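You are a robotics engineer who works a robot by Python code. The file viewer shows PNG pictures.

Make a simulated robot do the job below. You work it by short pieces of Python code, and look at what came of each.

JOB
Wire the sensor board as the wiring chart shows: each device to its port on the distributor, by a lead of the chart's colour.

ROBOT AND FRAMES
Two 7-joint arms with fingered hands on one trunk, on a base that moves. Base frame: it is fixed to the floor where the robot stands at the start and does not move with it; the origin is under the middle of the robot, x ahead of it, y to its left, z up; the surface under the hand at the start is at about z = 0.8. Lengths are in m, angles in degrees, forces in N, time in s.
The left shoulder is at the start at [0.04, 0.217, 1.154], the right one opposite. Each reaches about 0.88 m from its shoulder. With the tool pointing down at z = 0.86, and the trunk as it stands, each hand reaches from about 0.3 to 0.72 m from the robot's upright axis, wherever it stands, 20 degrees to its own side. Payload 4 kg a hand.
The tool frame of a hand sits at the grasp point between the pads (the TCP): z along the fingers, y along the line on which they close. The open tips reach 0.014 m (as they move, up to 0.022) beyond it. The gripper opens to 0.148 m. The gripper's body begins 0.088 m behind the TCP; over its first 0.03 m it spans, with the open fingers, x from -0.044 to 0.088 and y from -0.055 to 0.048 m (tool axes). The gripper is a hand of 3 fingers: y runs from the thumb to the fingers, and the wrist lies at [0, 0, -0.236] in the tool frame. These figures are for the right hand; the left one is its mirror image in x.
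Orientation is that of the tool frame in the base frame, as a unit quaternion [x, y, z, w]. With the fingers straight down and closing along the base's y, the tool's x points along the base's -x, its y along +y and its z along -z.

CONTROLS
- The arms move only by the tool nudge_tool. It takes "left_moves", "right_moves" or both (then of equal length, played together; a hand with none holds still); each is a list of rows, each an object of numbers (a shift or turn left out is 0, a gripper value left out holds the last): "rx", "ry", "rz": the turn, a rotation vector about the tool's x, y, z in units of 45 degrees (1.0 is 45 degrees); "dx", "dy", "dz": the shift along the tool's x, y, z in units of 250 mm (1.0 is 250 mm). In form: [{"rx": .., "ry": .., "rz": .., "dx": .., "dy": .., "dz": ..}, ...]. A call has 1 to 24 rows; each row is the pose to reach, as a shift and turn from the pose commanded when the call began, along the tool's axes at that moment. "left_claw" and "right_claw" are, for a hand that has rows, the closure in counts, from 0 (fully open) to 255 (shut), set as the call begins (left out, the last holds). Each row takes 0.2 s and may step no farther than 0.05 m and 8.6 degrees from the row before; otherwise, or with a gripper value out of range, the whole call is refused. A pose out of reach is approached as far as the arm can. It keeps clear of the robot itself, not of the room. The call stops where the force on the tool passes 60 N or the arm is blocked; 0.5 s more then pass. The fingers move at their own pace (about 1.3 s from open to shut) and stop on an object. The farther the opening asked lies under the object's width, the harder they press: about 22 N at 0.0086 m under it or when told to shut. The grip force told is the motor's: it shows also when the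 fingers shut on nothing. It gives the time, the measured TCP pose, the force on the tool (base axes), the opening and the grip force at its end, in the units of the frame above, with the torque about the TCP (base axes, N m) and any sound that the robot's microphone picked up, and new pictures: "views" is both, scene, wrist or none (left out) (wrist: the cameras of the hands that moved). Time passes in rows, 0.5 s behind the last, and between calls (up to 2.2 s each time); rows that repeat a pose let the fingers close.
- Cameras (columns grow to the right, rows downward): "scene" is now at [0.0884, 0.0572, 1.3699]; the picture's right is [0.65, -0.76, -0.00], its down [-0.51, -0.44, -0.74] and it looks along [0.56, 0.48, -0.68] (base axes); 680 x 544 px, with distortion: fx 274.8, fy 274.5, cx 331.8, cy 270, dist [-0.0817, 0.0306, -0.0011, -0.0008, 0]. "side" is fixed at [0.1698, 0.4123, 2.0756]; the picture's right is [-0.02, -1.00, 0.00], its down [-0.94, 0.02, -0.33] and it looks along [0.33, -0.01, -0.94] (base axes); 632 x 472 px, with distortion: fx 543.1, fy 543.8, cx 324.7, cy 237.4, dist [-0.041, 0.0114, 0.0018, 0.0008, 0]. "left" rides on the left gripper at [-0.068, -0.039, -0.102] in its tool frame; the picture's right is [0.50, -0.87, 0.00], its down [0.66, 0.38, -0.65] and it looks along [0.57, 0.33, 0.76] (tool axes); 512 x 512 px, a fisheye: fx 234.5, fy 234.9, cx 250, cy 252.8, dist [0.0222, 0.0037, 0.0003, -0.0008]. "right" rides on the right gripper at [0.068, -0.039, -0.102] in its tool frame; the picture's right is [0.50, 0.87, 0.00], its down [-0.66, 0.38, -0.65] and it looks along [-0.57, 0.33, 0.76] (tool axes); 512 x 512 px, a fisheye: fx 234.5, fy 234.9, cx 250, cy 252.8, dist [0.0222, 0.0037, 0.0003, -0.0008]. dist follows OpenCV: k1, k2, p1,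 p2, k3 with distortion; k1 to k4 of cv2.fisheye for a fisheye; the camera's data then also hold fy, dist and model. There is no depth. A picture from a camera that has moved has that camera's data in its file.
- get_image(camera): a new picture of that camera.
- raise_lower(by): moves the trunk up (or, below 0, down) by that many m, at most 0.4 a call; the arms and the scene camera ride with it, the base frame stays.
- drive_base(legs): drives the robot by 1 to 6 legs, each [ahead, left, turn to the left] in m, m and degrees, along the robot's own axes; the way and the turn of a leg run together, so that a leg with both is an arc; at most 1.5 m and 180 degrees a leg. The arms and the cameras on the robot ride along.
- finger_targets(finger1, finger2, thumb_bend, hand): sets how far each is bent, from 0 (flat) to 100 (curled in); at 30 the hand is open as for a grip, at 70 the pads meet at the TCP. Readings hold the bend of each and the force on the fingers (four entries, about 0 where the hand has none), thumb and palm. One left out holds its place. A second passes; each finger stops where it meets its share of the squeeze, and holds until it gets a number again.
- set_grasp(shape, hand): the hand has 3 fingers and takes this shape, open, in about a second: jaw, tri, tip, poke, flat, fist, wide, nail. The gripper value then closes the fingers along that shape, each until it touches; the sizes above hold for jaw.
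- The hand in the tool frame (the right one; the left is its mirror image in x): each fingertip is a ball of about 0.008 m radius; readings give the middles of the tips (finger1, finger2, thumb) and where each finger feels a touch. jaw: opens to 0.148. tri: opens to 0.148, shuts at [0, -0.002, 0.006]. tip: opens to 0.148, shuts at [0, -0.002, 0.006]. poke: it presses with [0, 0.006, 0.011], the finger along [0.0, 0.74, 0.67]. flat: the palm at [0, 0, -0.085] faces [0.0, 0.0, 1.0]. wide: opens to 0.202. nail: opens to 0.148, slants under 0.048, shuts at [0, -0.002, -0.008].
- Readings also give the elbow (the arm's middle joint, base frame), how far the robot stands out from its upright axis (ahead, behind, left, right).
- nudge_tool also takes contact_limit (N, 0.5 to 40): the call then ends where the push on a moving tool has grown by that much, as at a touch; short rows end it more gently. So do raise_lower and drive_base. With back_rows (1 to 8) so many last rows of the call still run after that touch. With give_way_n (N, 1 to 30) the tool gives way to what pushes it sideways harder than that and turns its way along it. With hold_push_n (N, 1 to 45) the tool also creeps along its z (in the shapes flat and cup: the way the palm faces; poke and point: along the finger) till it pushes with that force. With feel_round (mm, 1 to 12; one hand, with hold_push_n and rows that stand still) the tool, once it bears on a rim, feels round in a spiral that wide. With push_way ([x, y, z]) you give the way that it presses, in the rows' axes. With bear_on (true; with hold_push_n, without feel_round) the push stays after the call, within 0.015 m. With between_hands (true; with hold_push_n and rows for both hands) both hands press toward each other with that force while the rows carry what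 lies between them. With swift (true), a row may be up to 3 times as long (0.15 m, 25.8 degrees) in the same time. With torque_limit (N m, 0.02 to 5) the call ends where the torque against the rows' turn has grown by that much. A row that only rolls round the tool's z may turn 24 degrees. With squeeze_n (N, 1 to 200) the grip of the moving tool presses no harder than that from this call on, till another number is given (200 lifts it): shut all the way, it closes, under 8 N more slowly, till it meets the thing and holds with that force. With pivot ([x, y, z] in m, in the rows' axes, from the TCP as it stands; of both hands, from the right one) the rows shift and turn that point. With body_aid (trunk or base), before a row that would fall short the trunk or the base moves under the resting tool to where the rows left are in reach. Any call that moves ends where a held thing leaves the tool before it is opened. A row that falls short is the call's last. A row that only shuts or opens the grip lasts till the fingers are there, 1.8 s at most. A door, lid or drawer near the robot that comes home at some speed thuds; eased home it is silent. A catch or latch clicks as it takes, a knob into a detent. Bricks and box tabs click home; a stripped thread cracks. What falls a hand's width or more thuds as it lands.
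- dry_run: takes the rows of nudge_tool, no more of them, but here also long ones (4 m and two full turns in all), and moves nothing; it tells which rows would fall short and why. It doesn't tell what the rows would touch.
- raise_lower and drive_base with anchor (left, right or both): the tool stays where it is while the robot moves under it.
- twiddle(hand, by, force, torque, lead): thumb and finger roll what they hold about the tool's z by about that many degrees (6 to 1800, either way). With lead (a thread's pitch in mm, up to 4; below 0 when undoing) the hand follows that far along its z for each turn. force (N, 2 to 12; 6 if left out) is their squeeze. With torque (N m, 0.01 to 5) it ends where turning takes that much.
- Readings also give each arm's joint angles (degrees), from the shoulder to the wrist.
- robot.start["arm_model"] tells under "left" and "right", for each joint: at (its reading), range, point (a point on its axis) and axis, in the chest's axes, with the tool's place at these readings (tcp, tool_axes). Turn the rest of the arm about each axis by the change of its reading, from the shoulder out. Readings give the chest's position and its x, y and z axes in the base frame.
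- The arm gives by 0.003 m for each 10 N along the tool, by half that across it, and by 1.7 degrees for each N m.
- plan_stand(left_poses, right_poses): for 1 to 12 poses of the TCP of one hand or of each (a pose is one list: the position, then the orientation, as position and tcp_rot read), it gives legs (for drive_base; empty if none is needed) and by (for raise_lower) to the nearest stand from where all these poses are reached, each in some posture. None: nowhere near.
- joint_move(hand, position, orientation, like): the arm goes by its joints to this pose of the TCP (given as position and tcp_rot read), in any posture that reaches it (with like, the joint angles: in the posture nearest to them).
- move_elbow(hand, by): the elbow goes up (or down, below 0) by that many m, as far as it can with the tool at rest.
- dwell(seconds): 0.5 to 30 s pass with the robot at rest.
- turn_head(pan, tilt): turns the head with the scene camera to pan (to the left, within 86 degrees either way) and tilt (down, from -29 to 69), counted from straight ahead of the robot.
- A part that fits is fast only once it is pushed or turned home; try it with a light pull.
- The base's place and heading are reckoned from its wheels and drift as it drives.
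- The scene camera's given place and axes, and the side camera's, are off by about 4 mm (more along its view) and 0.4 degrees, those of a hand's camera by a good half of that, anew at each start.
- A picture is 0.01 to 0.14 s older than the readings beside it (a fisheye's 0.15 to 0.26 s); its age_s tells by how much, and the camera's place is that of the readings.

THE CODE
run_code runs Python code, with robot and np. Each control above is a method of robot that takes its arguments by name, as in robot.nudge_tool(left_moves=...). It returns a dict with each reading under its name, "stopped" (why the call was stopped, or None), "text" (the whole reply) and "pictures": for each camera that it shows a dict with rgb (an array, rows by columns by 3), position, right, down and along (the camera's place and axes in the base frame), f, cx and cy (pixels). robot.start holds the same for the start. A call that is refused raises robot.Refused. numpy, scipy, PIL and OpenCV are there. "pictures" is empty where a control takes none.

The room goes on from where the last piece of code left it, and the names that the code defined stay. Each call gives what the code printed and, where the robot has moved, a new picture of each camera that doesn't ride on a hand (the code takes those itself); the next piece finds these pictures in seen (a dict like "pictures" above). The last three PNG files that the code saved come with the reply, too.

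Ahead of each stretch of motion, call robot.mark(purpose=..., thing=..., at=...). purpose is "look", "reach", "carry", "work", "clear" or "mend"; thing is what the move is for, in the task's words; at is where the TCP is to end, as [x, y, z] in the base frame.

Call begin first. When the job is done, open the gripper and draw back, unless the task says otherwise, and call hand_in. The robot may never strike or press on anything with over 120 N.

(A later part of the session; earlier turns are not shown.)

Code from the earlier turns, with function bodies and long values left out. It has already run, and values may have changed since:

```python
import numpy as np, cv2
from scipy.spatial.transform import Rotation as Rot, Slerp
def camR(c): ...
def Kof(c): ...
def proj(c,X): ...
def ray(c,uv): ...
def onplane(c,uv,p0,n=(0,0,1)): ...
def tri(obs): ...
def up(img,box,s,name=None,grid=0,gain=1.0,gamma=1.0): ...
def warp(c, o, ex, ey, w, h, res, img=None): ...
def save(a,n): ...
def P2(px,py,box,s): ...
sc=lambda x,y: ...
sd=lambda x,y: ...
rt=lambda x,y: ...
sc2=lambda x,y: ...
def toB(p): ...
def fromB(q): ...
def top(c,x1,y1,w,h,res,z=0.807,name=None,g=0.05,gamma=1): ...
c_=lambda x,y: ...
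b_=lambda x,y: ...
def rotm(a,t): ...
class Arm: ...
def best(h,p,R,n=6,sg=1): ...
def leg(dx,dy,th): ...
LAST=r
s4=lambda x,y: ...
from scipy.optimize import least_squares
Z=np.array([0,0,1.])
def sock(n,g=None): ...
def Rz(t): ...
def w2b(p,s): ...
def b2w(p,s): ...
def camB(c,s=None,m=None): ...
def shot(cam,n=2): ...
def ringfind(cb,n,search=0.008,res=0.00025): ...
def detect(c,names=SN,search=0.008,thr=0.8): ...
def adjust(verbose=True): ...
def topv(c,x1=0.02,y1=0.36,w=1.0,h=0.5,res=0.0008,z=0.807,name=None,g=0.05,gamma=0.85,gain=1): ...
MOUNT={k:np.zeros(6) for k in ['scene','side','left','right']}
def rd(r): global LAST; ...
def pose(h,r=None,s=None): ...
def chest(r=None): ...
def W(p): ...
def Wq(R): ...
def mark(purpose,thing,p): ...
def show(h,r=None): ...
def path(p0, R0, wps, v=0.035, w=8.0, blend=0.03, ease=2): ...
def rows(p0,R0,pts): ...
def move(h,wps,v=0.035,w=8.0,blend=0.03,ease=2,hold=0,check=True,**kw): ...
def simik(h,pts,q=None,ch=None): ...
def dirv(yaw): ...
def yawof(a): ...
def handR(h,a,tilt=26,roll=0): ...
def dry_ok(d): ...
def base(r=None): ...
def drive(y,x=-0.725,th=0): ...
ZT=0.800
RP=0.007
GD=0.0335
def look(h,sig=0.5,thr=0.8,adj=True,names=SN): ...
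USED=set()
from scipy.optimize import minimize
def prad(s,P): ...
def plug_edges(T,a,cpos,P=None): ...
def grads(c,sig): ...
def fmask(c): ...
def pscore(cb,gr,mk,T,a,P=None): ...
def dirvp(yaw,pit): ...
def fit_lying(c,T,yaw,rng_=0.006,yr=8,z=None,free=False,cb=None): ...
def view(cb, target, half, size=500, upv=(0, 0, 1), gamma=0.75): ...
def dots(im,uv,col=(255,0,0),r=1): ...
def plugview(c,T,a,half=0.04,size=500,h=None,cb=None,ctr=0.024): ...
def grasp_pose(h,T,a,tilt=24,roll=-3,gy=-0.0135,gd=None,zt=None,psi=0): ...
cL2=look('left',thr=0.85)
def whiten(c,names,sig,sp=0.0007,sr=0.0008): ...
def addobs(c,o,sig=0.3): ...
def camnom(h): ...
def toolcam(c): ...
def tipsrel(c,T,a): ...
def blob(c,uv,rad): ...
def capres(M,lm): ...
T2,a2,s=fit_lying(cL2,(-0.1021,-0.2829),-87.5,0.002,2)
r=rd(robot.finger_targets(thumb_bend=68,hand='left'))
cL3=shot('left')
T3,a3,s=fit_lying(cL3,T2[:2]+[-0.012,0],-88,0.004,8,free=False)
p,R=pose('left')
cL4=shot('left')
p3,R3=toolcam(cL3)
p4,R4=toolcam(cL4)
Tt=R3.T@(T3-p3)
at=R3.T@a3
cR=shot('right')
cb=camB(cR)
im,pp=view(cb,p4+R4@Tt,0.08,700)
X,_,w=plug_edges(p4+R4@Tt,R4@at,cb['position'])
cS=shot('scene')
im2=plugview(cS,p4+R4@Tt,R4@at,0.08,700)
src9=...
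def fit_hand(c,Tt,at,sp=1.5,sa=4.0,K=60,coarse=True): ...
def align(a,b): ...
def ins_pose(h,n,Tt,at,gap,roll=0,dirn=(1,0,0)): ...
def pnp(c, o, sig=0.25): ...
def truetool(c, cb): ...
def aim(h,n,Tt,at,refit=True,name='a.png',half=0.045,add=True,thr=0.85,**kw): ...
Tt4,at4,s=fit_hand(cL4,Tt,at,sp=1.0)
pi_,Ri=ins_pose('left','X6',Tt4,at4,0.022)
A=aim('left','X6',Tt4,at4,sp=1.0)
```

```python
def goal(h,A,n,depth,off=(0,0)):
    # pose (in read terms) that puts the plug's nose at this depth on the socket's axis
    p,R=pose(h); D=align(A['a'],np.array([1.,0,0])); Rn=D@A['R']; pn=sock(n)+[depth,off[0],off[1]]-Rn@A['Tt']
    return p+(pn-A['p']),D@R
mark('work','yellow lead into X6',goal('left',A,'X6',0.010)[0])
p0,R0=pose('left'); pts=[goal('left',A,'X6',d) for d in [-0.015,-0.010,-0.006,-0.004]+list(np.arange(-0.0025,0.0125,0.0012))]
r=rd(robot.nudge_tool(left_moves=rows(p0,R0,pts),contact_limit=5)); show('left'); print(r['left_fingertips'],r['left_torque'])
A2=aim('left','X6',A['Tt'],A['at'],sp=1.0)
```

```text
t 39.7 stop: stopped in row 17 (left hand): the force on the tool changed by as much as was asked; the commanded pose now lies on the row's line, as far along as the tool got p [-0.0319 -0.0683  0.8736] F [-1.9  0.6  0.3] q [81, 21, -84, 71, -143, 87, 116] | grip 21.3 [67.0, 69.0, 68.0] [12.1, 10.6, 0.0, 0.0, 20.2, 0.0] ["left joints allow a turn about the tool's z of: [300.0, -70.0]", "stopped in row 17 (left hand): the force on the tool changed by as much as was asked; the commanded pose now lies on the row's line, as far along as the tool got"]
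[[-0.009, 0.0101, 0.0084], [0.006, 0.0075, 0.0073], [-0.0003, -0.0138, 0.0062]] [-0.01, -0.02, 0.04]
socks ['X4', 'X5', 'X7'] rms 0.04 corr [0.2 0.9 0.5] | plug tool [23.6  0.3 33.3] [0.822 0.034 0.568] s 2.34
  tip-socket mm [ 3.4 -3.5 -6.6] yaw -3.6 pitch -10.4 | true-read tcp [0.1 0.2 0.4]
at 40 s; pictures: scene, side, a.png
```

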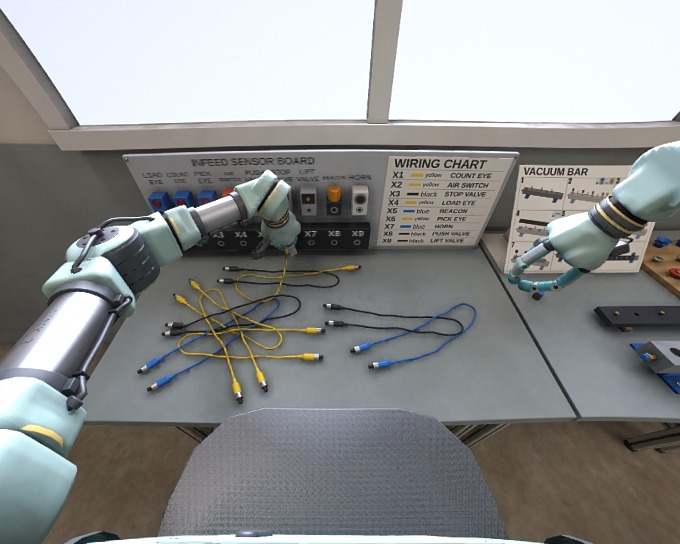

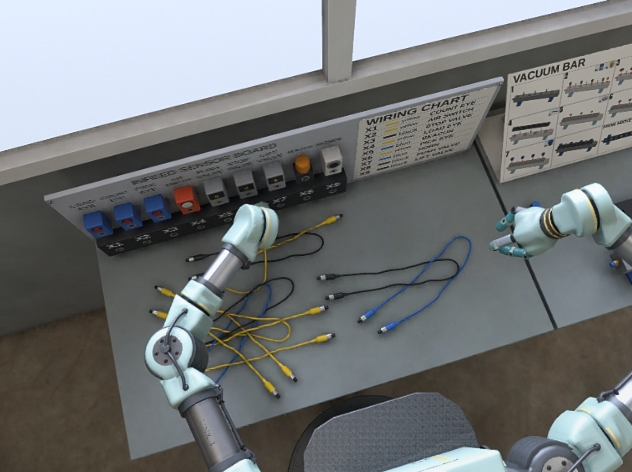

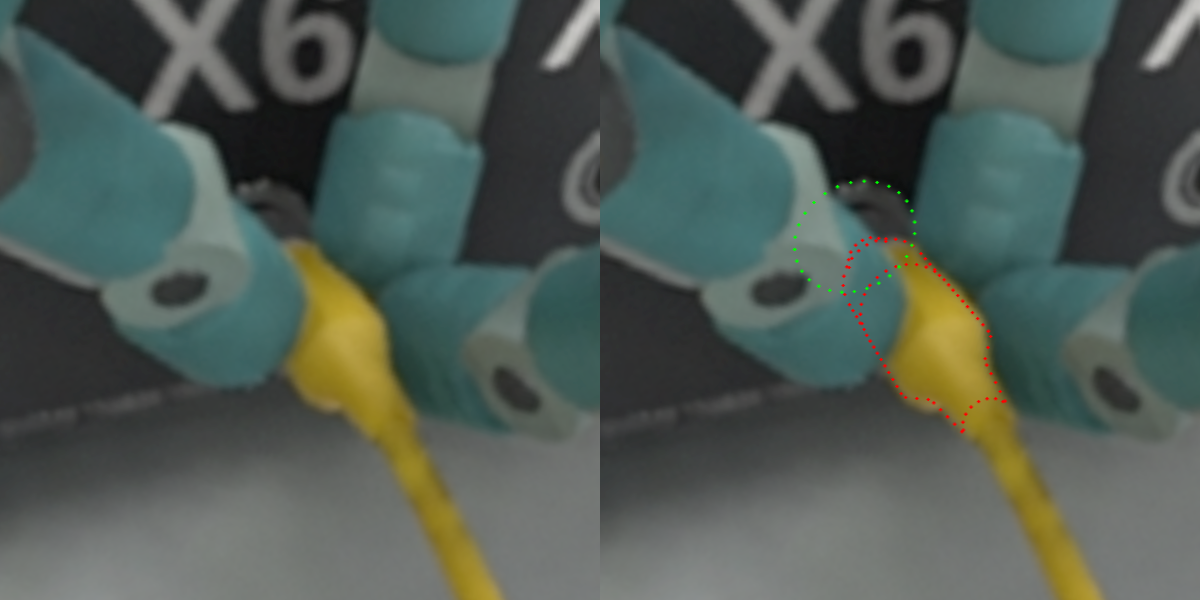

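```python
A2=aim('left','X6',A['Tt'],A['at'],refit=False,add=False,half=0.03,name=None)
ims=[]
for a_ in [A,A2]:
    c=a_['c']; p,R=toolcam(c); cb=camB(c); im,pp=view(cb,p+R@(A['Tt']-0.02*A['at']),0.03,700,gamma=0.5); X,_,w=plug_edges(p+R@A['Tt'],R@A['at'],cb['position']); dots(im,pp(X[w>0])); ims.append(im)
save(np.hstack(ims),'a.png')
cS=shot('scene'); topv(cS,0.02,0.36,0.75,0.5,0.0007,name='b.png')
cR=shot('right'); cb=camB(cR); im,pp=view(cb,sock('X6')+[-0.02,0,0],0.06,600,gamma=0.5); save(im,'c.png')
```

```text
socks ['X4', 'X5', 'X7'] rms 0.04 corr [0.2 0.9 0.5] | plug tool [28.5 -2.4 26.9] [ 0.913 -0.031  0.407] s 0.00
  tip-socket mm [ 5.3 -0.9  1.2] yaw 0.2 pitch 0.2 | true-read tcp [0.1 0.2 0.4]
at 40 s; pictures: a.png, b.png, c.png
```

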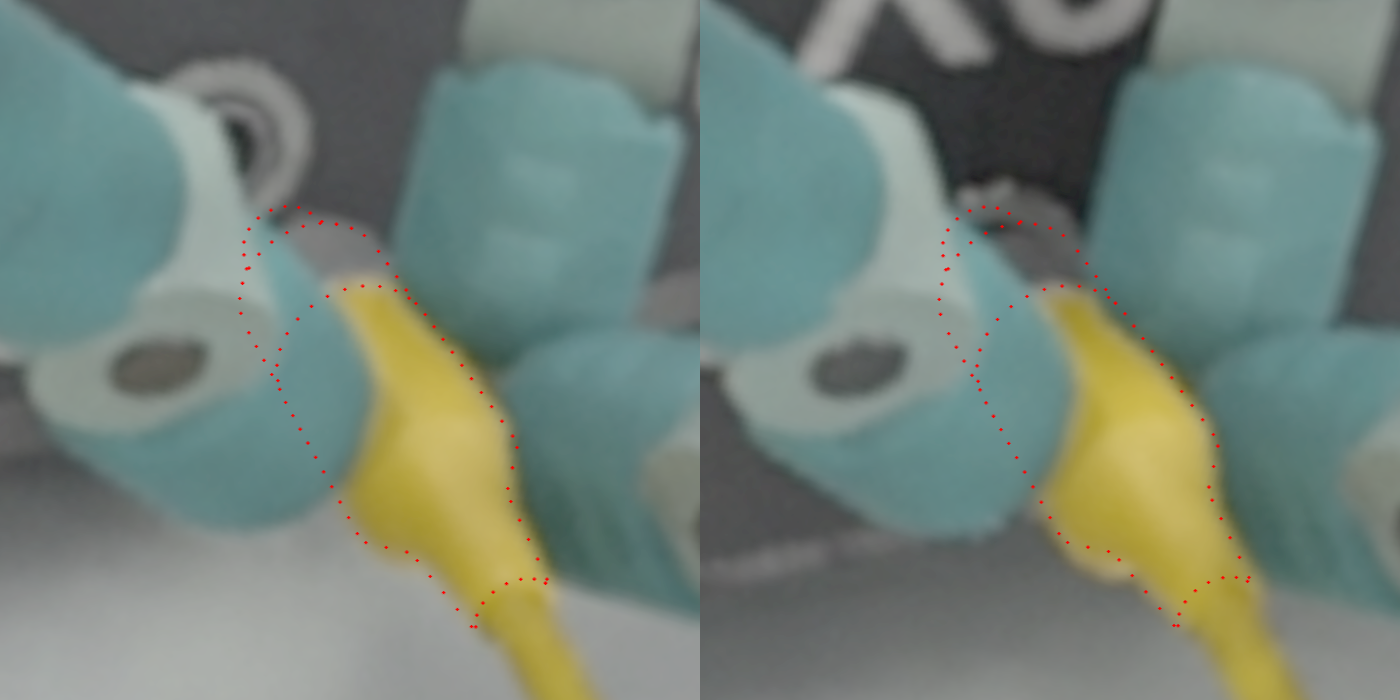

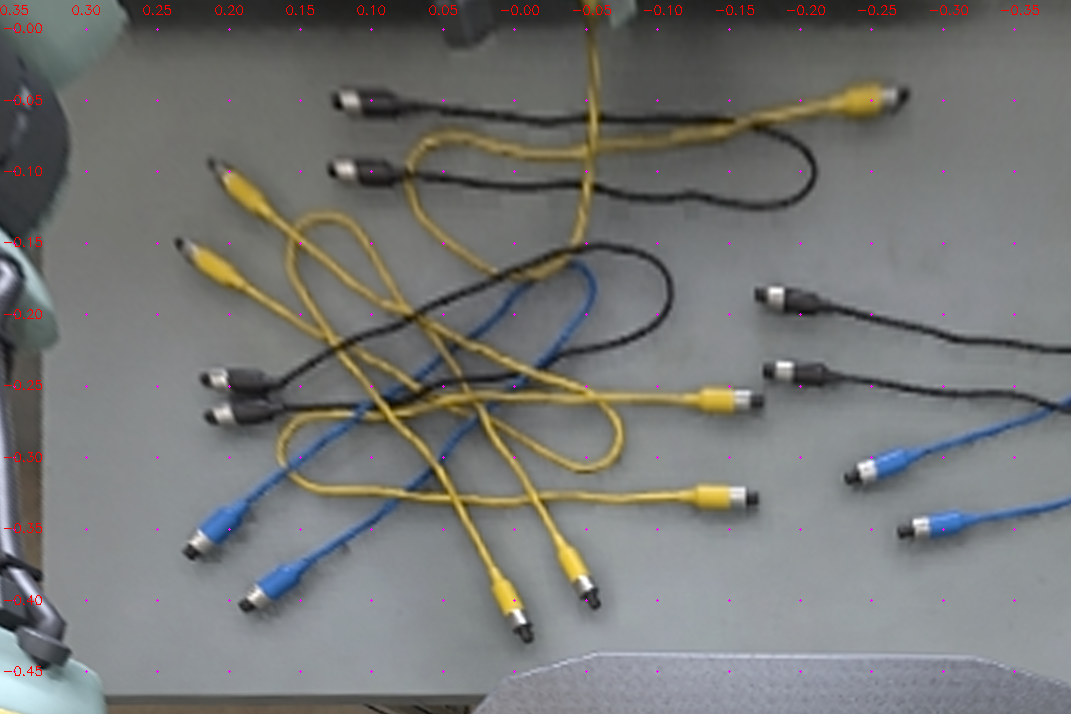

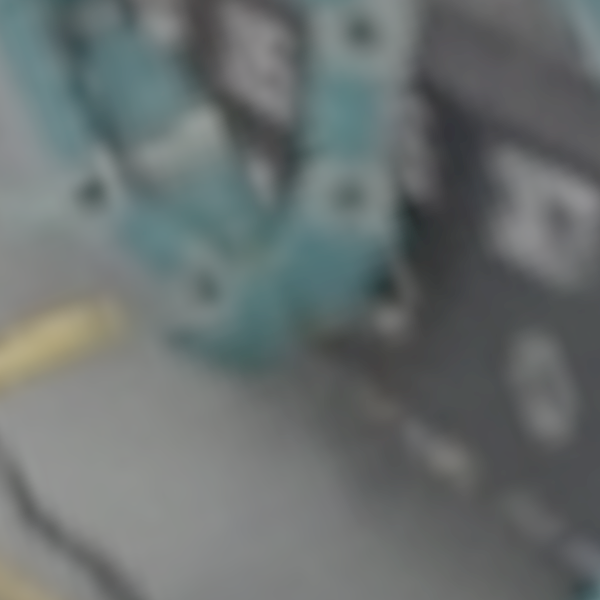

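```python
p0,R0=pose('left'); pts=[(p0+np.array([d,0.0003,-0.0005]),R0) for d in np.arange(0.001,0.0131,0.001)]
r=rd(robot.nudge_tool(left_moves=rows(p0,R0,pts),contact_limit=18)); show('left'); print(r['left_fingertips'],r['left_torque'])
A3=aim('left','X6',A['Tt'],A['at'],refit=False,add=True,half=0.03)
```

```text
t 42.6 stop: None p [-0.0227 -0.0685  0.8725] F [-15.1   1.1   1.2] q [81, 20, -84, 66, -142, 86, 113] | grip 22.7 [66.0, 70.0, 68.0] [12.1, 11.2, 0.1, 0.0, 21.8, 0.0] ["left joints allow a turn about the tool's z of: [300.0, -70.0]", 'heard: snap']
[[-0.009, 0.0105, 0.0078], [0.0049, 0.0088, 0.0065], [0.0001, -0.012, 0.0062]] [-0.03, 0.09, 0.11]
socks ['X4', 'X5', 'X7'] rms 0.04 corr [-0.4 -0.4 -0.5] | plug tool [28.5 -2.4 26.9] [ 0.913 -0.031  0.407] s 0.00
  tip-socket mm [12.4 -0.1  0.1] yaw 0.3 pitch -0.3 | true-read tcp [-1.9  1.1  0.7]
at 43 s; pictures: scene, side, a.png
```

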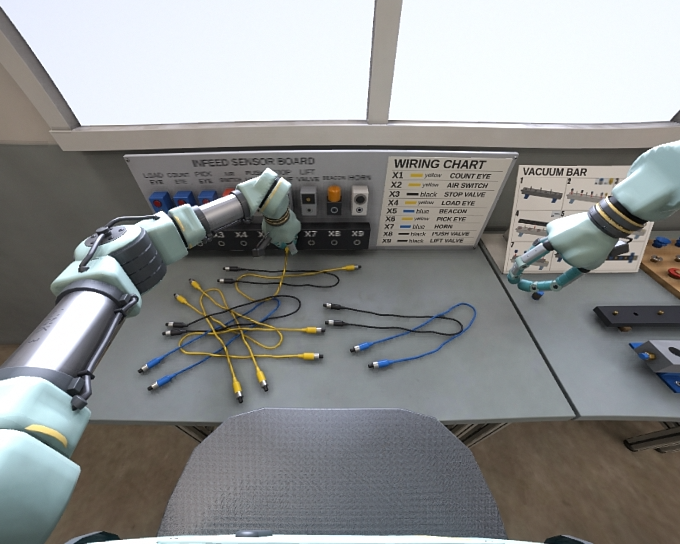

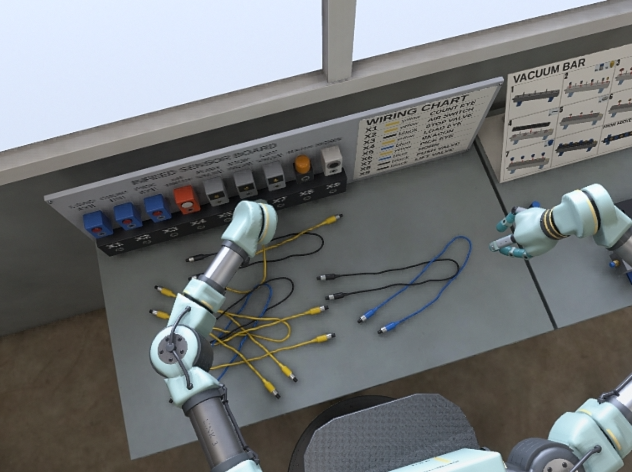

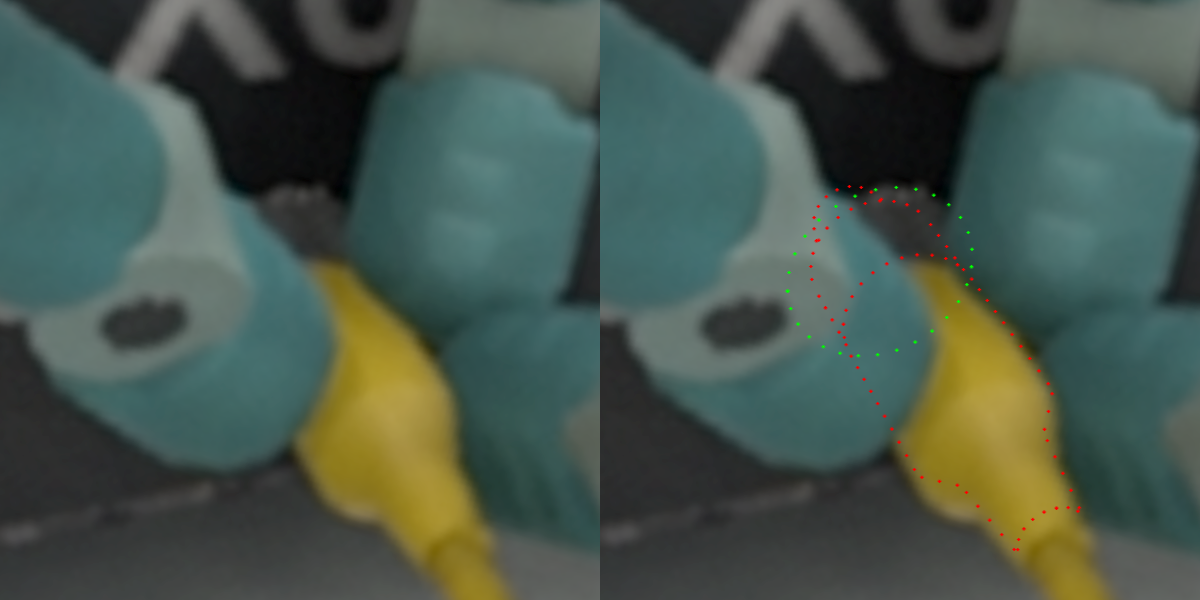

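```python
p0,R0=pose('left'); pts=[(p0+np.array([-d,0,0]),R0) for d in [0.003,0.006,0.008,0.0095]]
r=rd(robot.nudge_tool(left_moves=rows(p0,R0,pts))); show('left'); print(r['left_fingertips'],r['left_torque'])
A4=aim('left','X6',A['Tt'],A['at'],refit=False,add=True,half=0.03)
```

```text
t 43.9 stop: None p [-0.0251 -0.0688  0.8729] F [2.3 0.4 1.1] q [80, 21, -84, 69, -143, 86, 115] | grip 21.5 [66.0, 69.0, 68.0] [12.1, 10.2, 0.0, 0.0, 21.0, 0.1] ["left joints allow a turn about the tool's z of: [300.0, -70.0]"]
[[-0.009, 0.0105, 0.0078], [0.0055, 0.0085, 0.0067], [0.0001, -0.012, 0.0062]] [0.06, -0.04, 0.03]
socks ['X4', 'X5', 'X7'] rms 0.04 corr [0.2 0.3 1. ] | plug tool [28.5 -2.4 26.9] [ 0.913 -0.031  0.407] s 0.00
  tip-socket mm [11.4 -0.2  0.1] yaw 0.2 pitch 0.4 | true-read tcp [-0.6  1.2 -0.2]
at 44 s; pictures: scene, side, a.png
```

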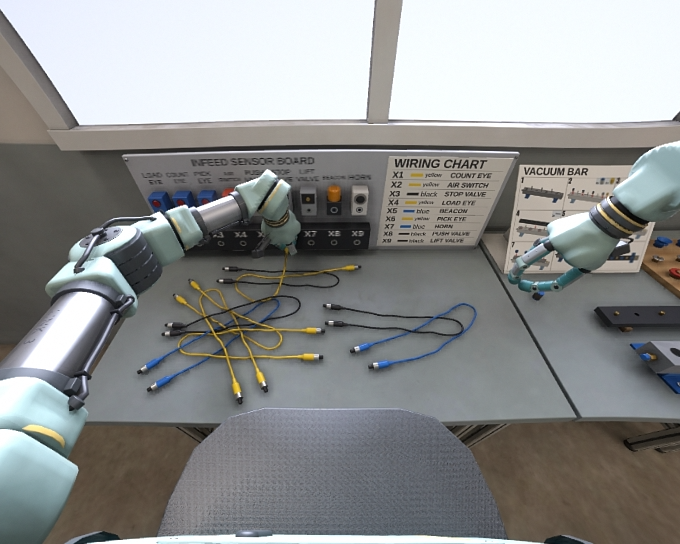

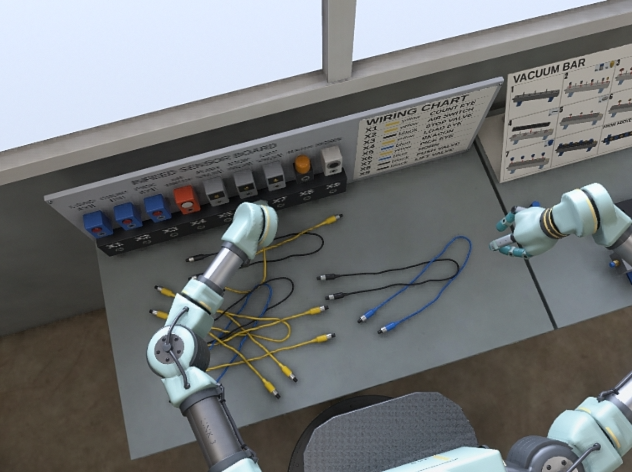

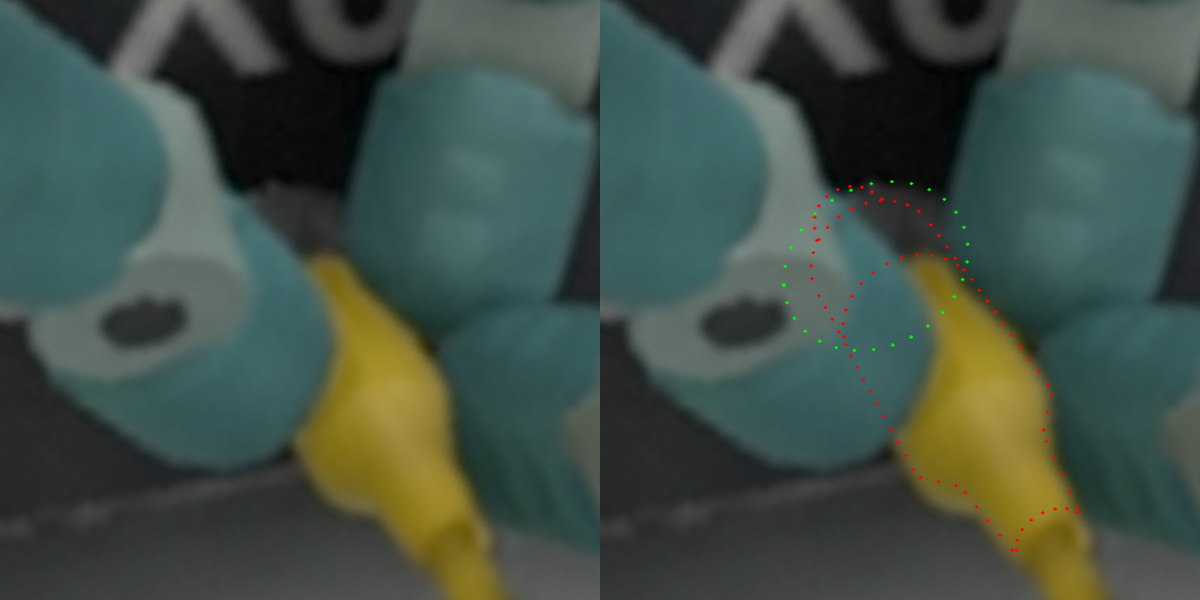

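```python
p0,R0=pose('left'); mark('clear','yellow lead in X6',p0+[-0.04,-0.008,0.05])
r=rd(robot.nudge_tool(left_moves=rows(p0,R0,[(p0+R0[:,1]*0.004+[0.0005,0,0],R0)]))); show('left')
r=rd(robot.finger_targets(thumb_bend=55,hand='left')); show('left'); print(r['left_fingertips'])
p0,R0=pose('left'); y=R0[:,1]
pts=[(p0+y*0.007+[-0.001,0,0.001],R0),(p0+y*0.009+[-0.003,0,0.008],R0),(p0+y*0.009+[-0.010,0,0.022],R0),(p0+y*0.009+[-0.025,0,0.04],R0),(p0+y*0.009+[-0.04,0,0.05],R0)]
r=rd(robot.nudge_tool(left_moves=rows(p0,R0,pts))); show('left'); print(r['left_fingertips'])
USED.add('X6')
c=look('left',0.25,0.85); cb,d,rms=pnp(c,{k:f for k,f in detect(c,thr=0.85).items() if k not in USED})
save(np.hstack([plugview(c,sock('X6')+[0.0095,0,0],np.array([1.,0,0]),0.04,600,cb=cb),view(cb,sock('X6')+[-0.0145,0,0],0.04,600,gamma=0.6)[0]]),'a.png')
cS=shot('scene'); topv(cS,0.02,0.36,0.75,0.5,0.0007,name='b.png')
```

```text
t 44.4 stop: None p [-0.0254 -0.0693  0.8723] F [2.4 2.9 0.3] q [80, 20, -84, 69, -143, 87, 115] | grip 21.6 [66.0, 69.0, 67.0] [11.4, 9.5, 0.0, 0.0, 22.8, 0.1] ["left joints allow a turn about the tool's z of: [300.0, -70.0]"]
t 45.8 stop: None p [-0.0276 -0.0744  0.8705] F [-0.  -2.9 -0.2] q [80, 20, -84, 69, -143, 87, 115] | grip 2.3 [71.0, 69.0, 56.0] [4.5, 0.0, 0.0, 0.1, 0.0, 0.1] []
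[[-0.0057, 0.0006, 0.0052], [0.008, 0.0048, 0.0071], [0.0002, -0.0348, 0.0058]]
t 47.4 stop: None p [-0.0693 -0.0803  0.9212] F [-0.1 -0.3  0.2] q [85, 24, -85, 84, -144, 95, 121] | grip 0.0 [74.0, 69.0, 55.0] [0.0, 0.0, 0.0, 0.0, 0.0, 0.0] ["left joints allow a turn about the tool's z of: [310.0, -60.0]"]
[[-0.0036, -0.0055, 0.0023], [0.0069, 0.0047, 0.0066], [0.0001, -0.0362, 0.0059]]
left sockets {'X3': [1.5, -1.2], 'X4': [0.9, -1.3], 'X5': [0.4, -1.4], 'D4': [0.6, -0.4], 'D8': [-0.6, -0.9]}
stands [[0.6498, 0.6399, 15.4493], [0.65, 0.6436, 15.4438], [0.6495, 0.644, 15.5116]] {'zX': np.float64(0.8599), 'zD': np.float64(0.9699), 'pitch': np.float64(0.0659)}
scene [ 1.9 -4.   1. ] [0.1  0.22 0.09]; side [-1.1  0.1  1.7] [ 0.03  0.04 -0.1 ]; left [1.1 2.7 1.3] [ 0.34 -0.12 -0.24]; right [-1.3 -1.5  0.5] [-0.04 -0.45 -0.04]; 
rms [0.3, 0.4, 0.6, 0.4, 0.3, 0.2, 0.5, 1.5, 0.6, 0.9, 0.5, 0.8, 0.4, 0.4]
at 47 s; pictures: scene, side, a.png, b.png
```

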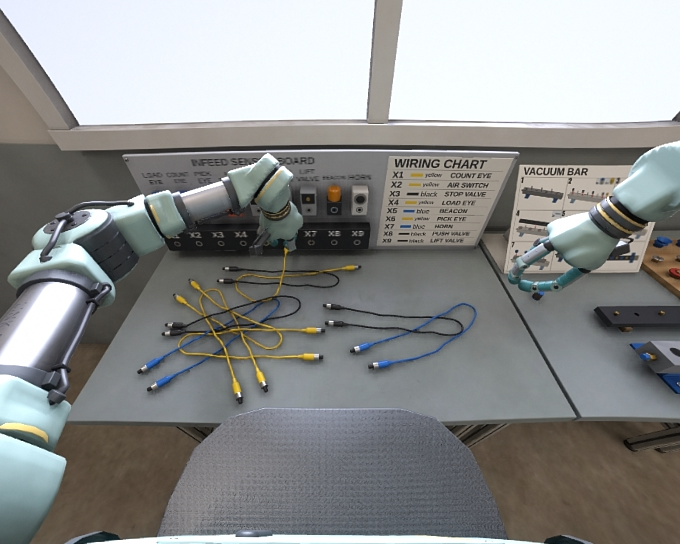

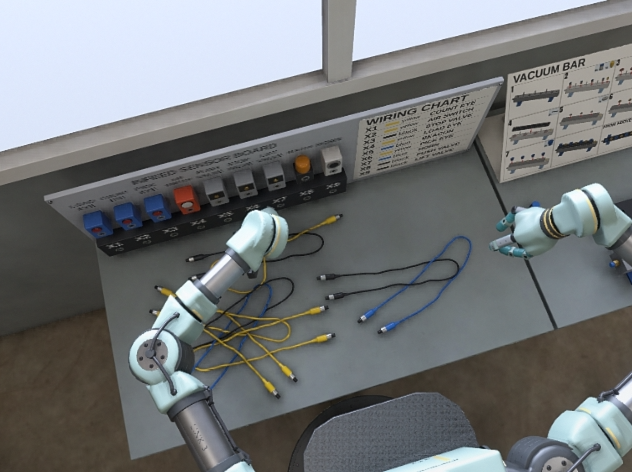

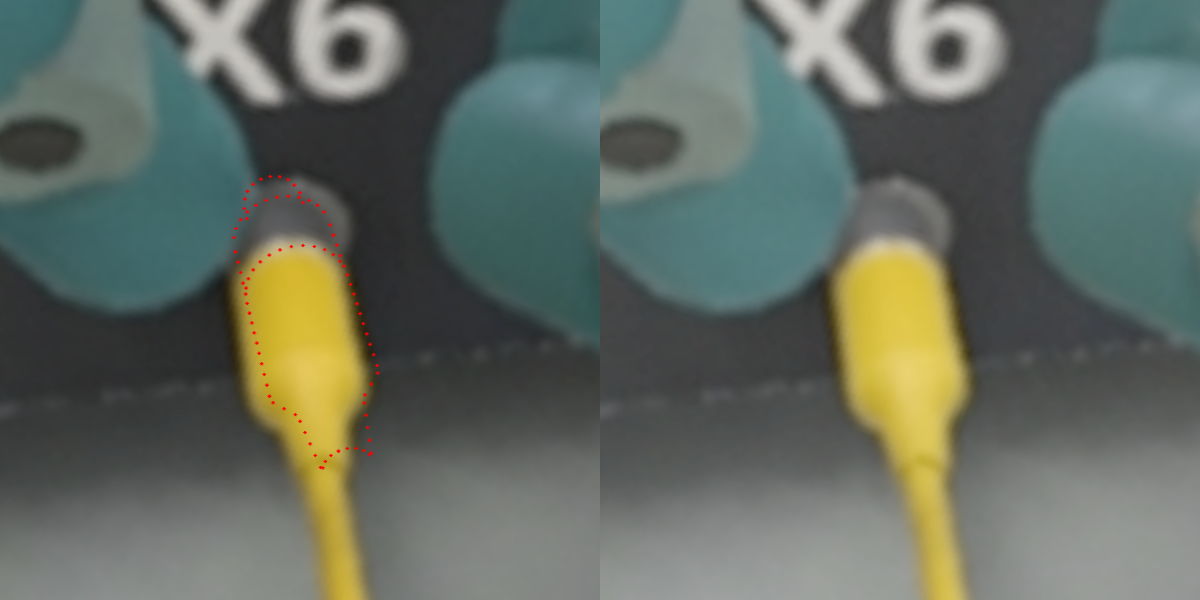

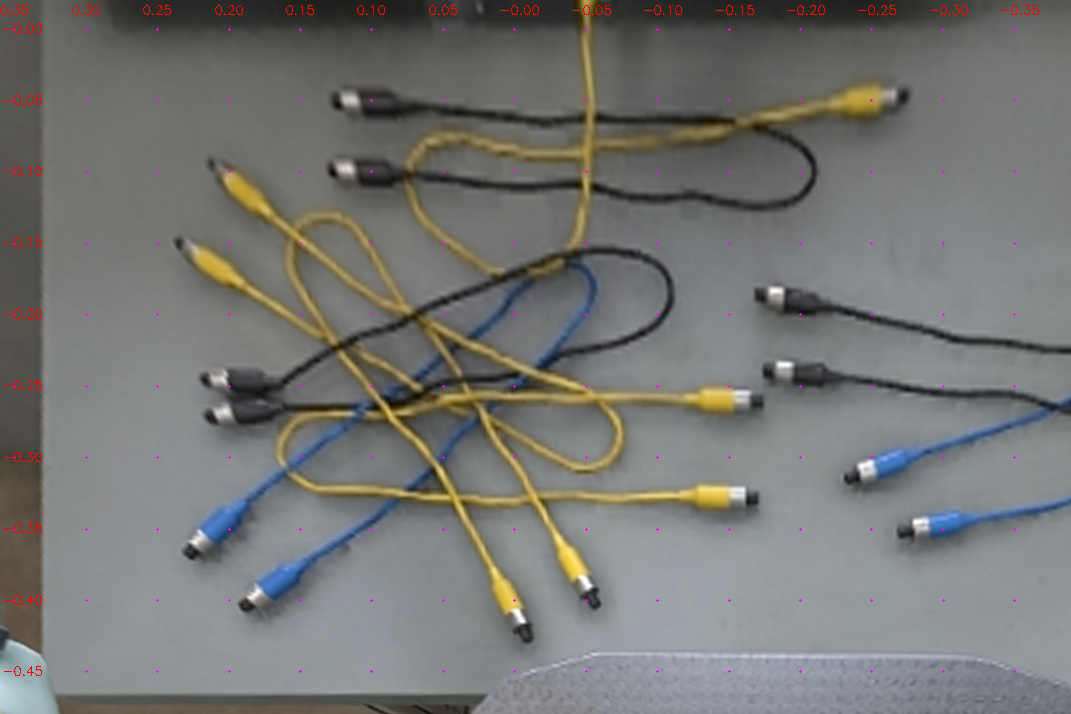

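```python
b=base(); pk=np.array([-0.27,b[1]+0.35,1.0])
mark('clear','left hand away from the board',pk)
move('left',[(np.array([-0.16,-0.04,0.98]),handR('left',dirv(-15),24)),(pk,handR('left',dirv(-65),20))],v=0.045,blend=0.06); show('left'); print(LAST['stands out'])
mark('reach','blue lead for X5',pose('right')[0]+[0,0.345,0])
drive(0.16)
cS=shot('scene'); cD=shot('side')
save(np.hstack([topv(cS,-0.02,0.33,0.45,0.45,0.0006),topv(cD,-0.02,0.33,0.45,0.45,0.0006)]),'a.png')
```

```text
t 50.3 stop: None p [-0.2688  0.1625  1.0011] F [-0.1 -0.2  0.3] q [94, 73, -82, 107, -106, 101, 29] | grip 0.0 [74.0, 69.0, 55.0] [0.1, 0.1, 0.0, 0.0, 0.0, 0.0] ["left joints allow a turn about the tool's z of: [200.0, -140.0]"]
[0.518, 0.276, 0.626, 0.627]
stands [[0.65, 0.6436, 15.4401], [0.6495, 0.644, 15.5098], [0.6499, 0.6462, 15.5625]] {'zX': np.float64(0.8599), 'zD': np.float64(0.9699), 'pitch': np.float64(0.0659)}
scene [ 2.2 -4.2  1. ] [0.12 0.24 0.08]; side [-1.1  0.2  1.6] [ 0.03  0.04 -0.1 ]; left [1.1 2.7 1.3] [ 0.35 -0.11 -0.24]; right [-1.3 -1.5  0.5] [-0.04 -0.45 -0.04]; 
rms [0.4, 0.6, 0.4, 0.3, 0.2, 0.5, 1.5, 0.6, 0.9, 0.5, 0.8, 0.4, 0.4, 0.2]
stop None base [-0.7273  0.1609  0.6375] 17
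at 53 s; pictures: scene, side, a.png
```

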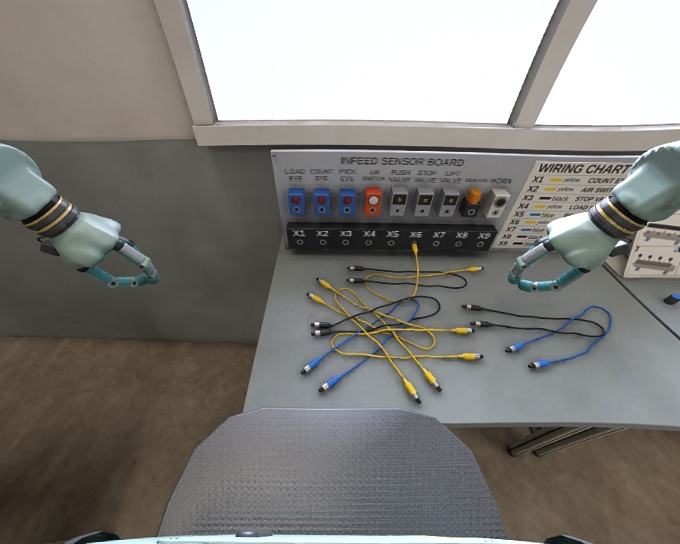

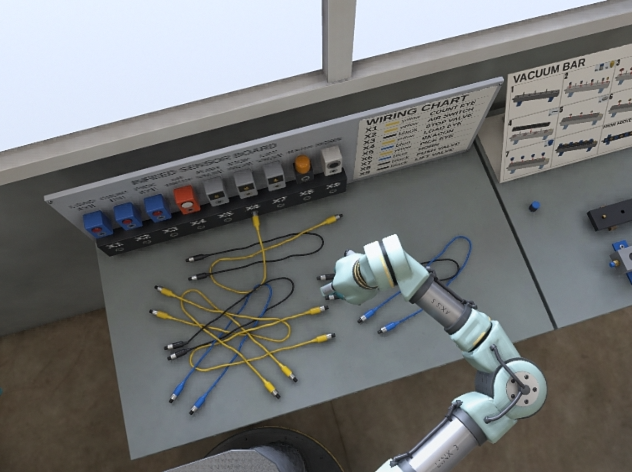

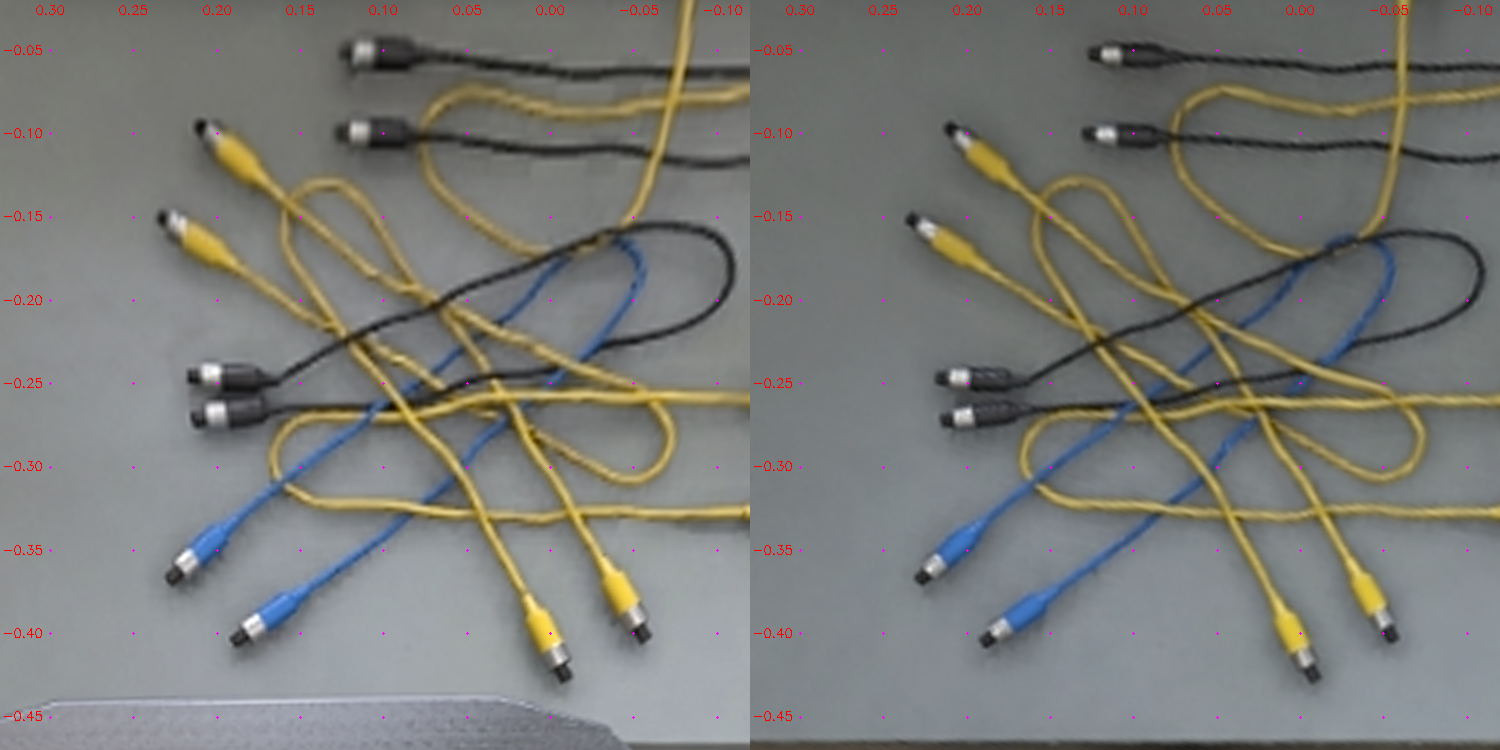

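```python
src10=r'''
TIPS=np.array([[0.0076,0.0043,0.006],[-0.0076,0.0046,0.006],[0,-0.036,0.006]])
def tipsn(h): return TIPS*[1 if h=='right' else -1,1,1]
def grasp_pose(h,T,a,tilt=24,roll=-3,gy=-0.0135,gd=None,psi=2,dz=0):
    a=np.array([a[0],a[1],0.]); a/=np.linalg.norm(a); R=handR(h,Rz(np.radians(psi*(1 if h=='left' else -1)))@a,tilt,roll)
    C=np.array([T[0],T[1],0])-a*(GD if gd is None else gd)
    p=C-R@np.array([0,gy,0.006]); p[2]=ZC[h]+dz-(R@tipsn(h)[0])[2]
    return p,R
ZC={'left':0.8088,'right':0.8088}
def tipsrel(c,T,a,nom=False):
    h=c['name']; p,R=toolcam(c); l=np.cross(Z,a); l/=np.linalg.norm(l); u=np.cross(a,l)
    X=p+(tipsn(h) if nom else np.array(c['r'][h+'_fingertips']))@R.T-T
    return np.round(np.c_[-X@a,X@l,X@u]*1000,1).tolist()
def hshot(h):
    c=shot(h); c['r']=LAST; return c
def hover(h,T,yaw,thing,via=(),hz=0.04,v=0.045,pre=(-0.0,0.05),**kw):
    pg,R=grasp_pose(h,T,dirv(yaw),**kw); ph=pg+[0,0,hz]; mark('reach',thing,pg)
    move(h,list(via)+[(ph+[pre[0],0,pre[1]],R),(ph,R)],v=v,blend=0.05); show(h)
    return seeplug(h,T,yaw)
def seeplug(h,T,yaw,rng_=0.006,yr=8,name='a.png',z=None):
    c=hshot(h); o={k:f for k,f in detect(c,search=0.005,thr=0.87).items() if k not in USED}; addobs(c,o,0.25)
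    T,a,s=fit_lying(c,T,yaw,rng_,yr,z=z); print('plug',T,'yaw %.1f s %.2f'%(yawof(a),s),list(o))
    save(np.hstack([plugview(c,T,a,0.045,450),topv(c,T[0]-0.03*a[0]+0.07,T[1]-0.03*a[1]+0.07,0.14,0.14,0.14/450.01,g=0.02)[:450,:450] if False else cv2.resize(topv(c,T[0]-0.03*a[0]+0.07,T[1]-0.03*a[1]+0.07,0.14,0.14,0.00031,g=0.02),(450,450))]),name)
    return dict(c=c,T=T,a=a)
'''
open('lib10.py','w').write(src10); exec(src10)
mark('reach','blue lead for X5',[-0.345,0.205,0.815])
rd(robot.finger_targets(finger1=70,finger2=70,thumb_bend=55,hand='right'))
H=hover('right',(-0.369,0.230),133,'blue lead for X5'); print(LAST['right_fingertips'])
```

```text
t 57.7 stop: None p [-0.3526  0.1931  0.8547] F [0.7 0.6 0.3] q [80, 20, -92, 105, -106, 86, 18] | grip 0.0 [70.0, 70.0, 55.0] [0.0, 0.0, 0.0, 0.1, 0.0, 0.0] ["right joints allow a turn about the tool's z of: [190.0, -190.0]"]
plug [-0.3707  0.2302  0.807 ] yaw 132.3 s 2.77 []
[[0.0069, 0.0045, 0.0061], [-0.0074, 0.0037, 0.0052], [0.0003, -0.0363, 0.0057]]
at 58 s; pictures: scene, side, a.png
```

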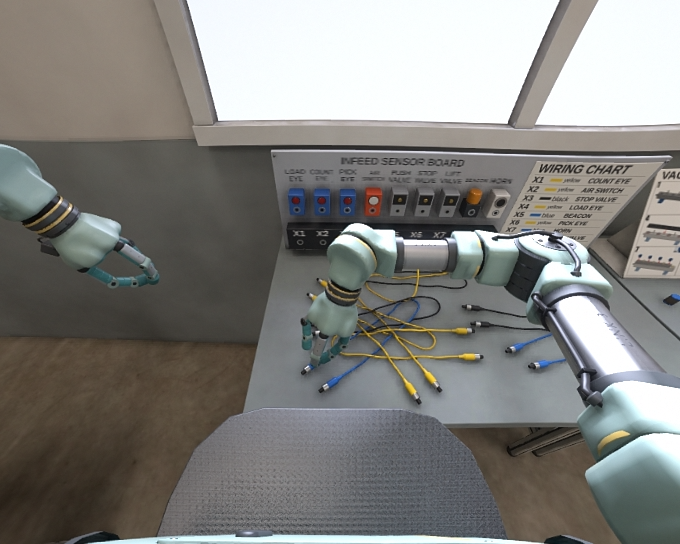

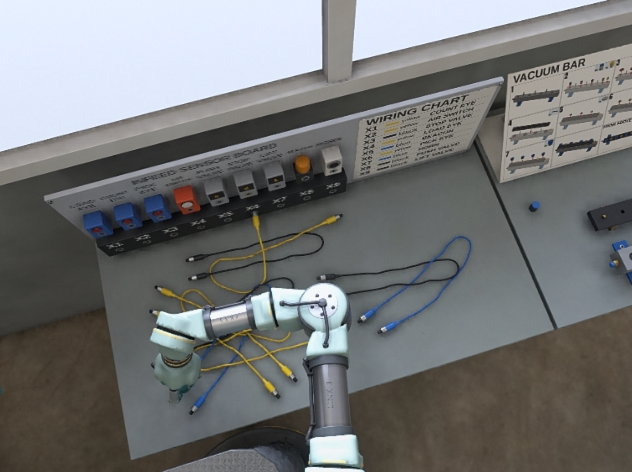

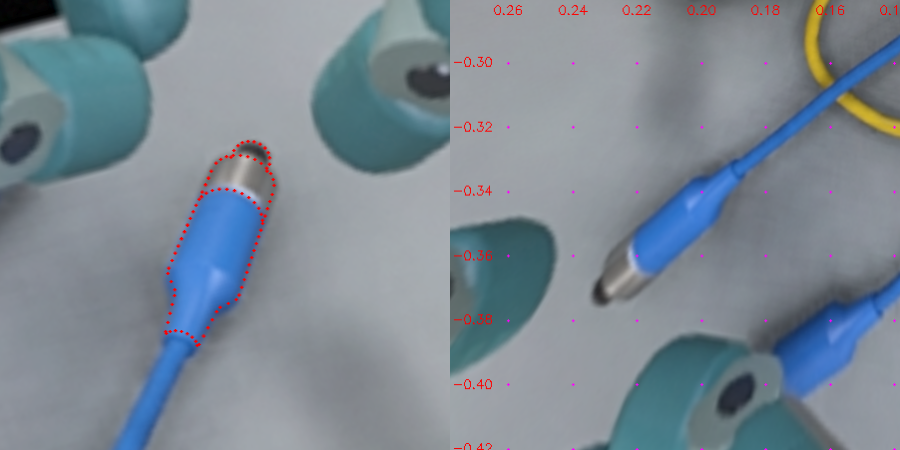

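```python
src11=r'''
def relto(h,c,p,R):
    # a goal given against the picture's own tool pose, put in terms of the readings
    pc,Rc=toolcam(c); pr,Rr=pose(h); d=pr-pc; d[2]*=0.5
    return p+d,R
def descend(h,H,touch=False,**kw):
    pg,R=grasp_pose(h,H['T'],H['a'],**kw); pg,R=relto(h,H['c'],pg,R); p0,R0=pose(h); hz=p0[2]-pg[2]
    pts=[(pg+(p0-pg)*[f,f,0]+[0,0,z],R if f==0 else R0@Rot.from_rotvec((1-f)*Rot.from_matrix(R0.T@R).as_rotvec()).as_matrix()) for z,f in [(hz*0.8,0.4),(hz*0.5,0),(0.010,0),(0.004,0)]]
    if touch:
        pts+=[(pg+[0,0,z],R) for z in np.arange(0.0025,-0.005,-0.0015)]
        rd(robot.nudge_tool(**{h+'_moves':rows(p0,R0,pts)},contact_limit=2.5))
    else:
        pts+=[(pg+[0,0,z],R) for z in [0.001,-0.0005]]
        rd(robot.nudge_tool(**{h+'_moves':rows(p0,R0,pts)}))
    show(h); c=hshot(h); p,R_=toolcam(c); zr=(p+R_@tipsn(h)[0])[2]
    T,a,s=fit_lying(c,H['T'],yawof(H['a']),0.004,4,z=0.5*(zr-0.0018)+0.5*(ZT+RP))
    print('rear tip z %.4f / %.4f'%(zr,(pose(h)[0]+R_@tipsn(h)[0])[2]),'plug',T,'yaw %.1f s %.2f'%(yawof(a),s),'tips s,l,u',tipsrel(c,T,a,True))
    return dict(c=c,T=T,a=a,im=plugview(c,T,a,0.035,450,h))
def close(h,D,thumb=68):
    p0,R0=toolcam(D['c']); rd(robot.finger_targets(thumb_bend=thumb,hand=h)); show(h); c=hshot(h); p,R=toolcam(c)
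    Tt=R0.T@(D['T']-p0); at=R0.T@D['a']; C=Tt-0.033*at; C[1]=-0.0018; at[1]=0; at/=np.linalg.norm(at); Tt=C+0.033*at
    X=p+R@Tt; T,a,s=fit_lying(c,X,yawof(R@at),0.003,6,z=X[2])
    Tt=R.T@(T-p); at=R.T@a
    print('held',np.round(Tt*1000,1),np.round(at,3),'s %.2f'%s,'tips',tipsrel(c,T,a),'width',LAST[h+'_width'])
    return dict(c=c,T=T,a=a,Tt=Tt,at=at,im=plugview(c,T,a,0.035,450,h))
'''
open('lib11.py','w').write(src11); exec(src11)
D=descend('right',H,touch=True); save(D['im'],'a.png')
```

```text
t 60.9 stop: stopped in row 9 (right hand): the force on the tool changed by as much as was asked; the commanded pose now lies on the row's line, as far along as the tool got p [-0.3573  0.1952  0.8177] F [ 0.4 -0.2  1.3] q [76, 19, -94, 104, -109, 83, 18] | grip 0.1 [70.0, 70.0, 54.0] [0.0, 0.1, 0.1, 0.0, 0.0, 0.0] ["right joints allow a turn about the tool's z of: [190.0, -190.0]", "stopped in row 9 (right hand): the force on the tool changed by as much as was asked; the commanded pose now lies on the row's line, as far along as the tool got"]
rear tip z 0.8084 / 0.8094 plug [-0.3697  0.2301  0.8068] yaw 131.7 s 2.44 tips s,l,u [[38.9, 18.8, 1.6], [25.1, 18.5, 7.8], [32.8, -21.7, 2.6]]
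at 61 s; pictures: scene, side, a.png
```

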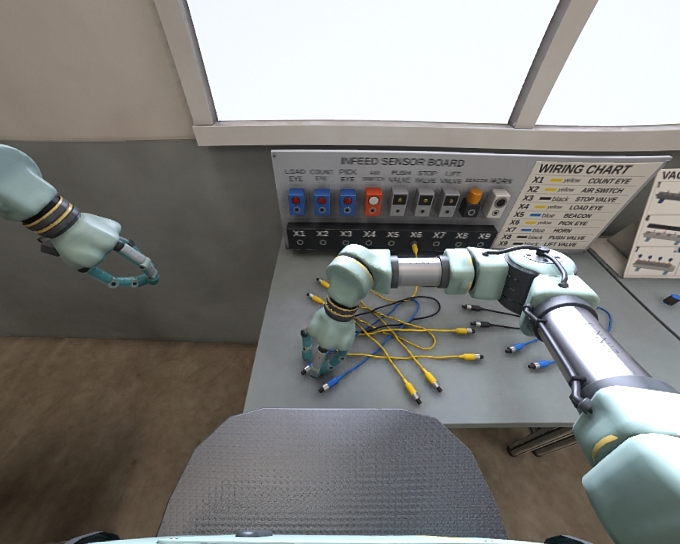

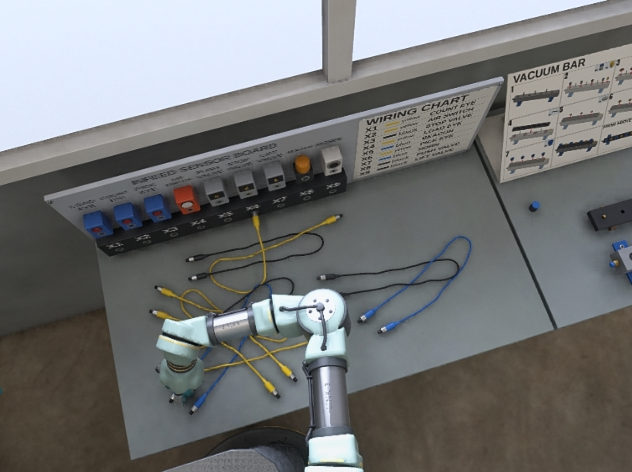

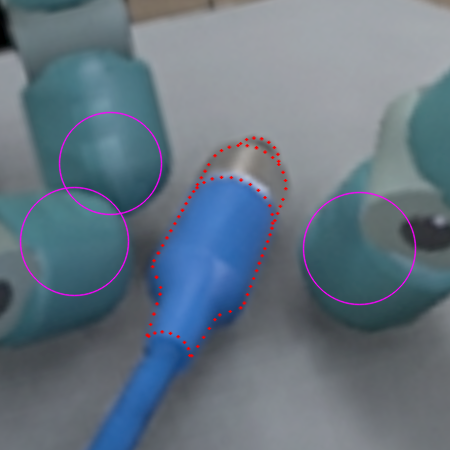

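```python
G1=close('right',D)
p,R=pose('right'); mark('carry','blue lead to X5',[-0.057,0,0.872])
move('right',[(p+[0,0,0.02],R),(p+[0.025,-0.025,0.06],R)],v=0.025); show('right')
c=hshot('right'); Tt,at,s=fit_hand(c,G1['Tt'],G1['at'],sp=0.8,sa=3,K=40,coarse=False); print(Tt*1000,at,s)
p,R=toolcam(c); save(np.hstack([G1['im'],plugview(c,p+R@Tt,R@at,0.035,450,'right')]),'a.png')
```

```text
t 61.8 stop: None p [-0.3565  0.1964  0.82  ] F [1.5 0.9 5. ] q [76, 19, -94, 104, -109, 83, 18] | grip 5.9 [69.0, 70.0, 67.0] [1.4, 0.0, 0.0, 0.0, 8.8, 0.0] []
held [-21.1  -8.8  19.2] [-0.91   0.068  0.41 ] s 2.14 tips [[29.1, 16.9, 1.0], [17.4, 13.4, 7.7], [23.3, -11.9, -1.9]] width 0.0138
t 63.3 stop: None p [-0.3312  0.1715  0.8788] F [ 0.5  0.8 -0.2] q [83, 23, -91, 103, -103, 89, 12] | grip 4.8 [70.0, 69.0, 70.0] [3.9, 1.7, 0.0, 0.1, 3.8, 0.0] ["right joints allow a turn about the tool's z of: [190.0, -180.0]"]
[-21.3048  -7.7068  19.0967] [-0.9156  0.0797  0.3941] 2.063727305668242
at 63 s; pictures: scene, side, a.png
```

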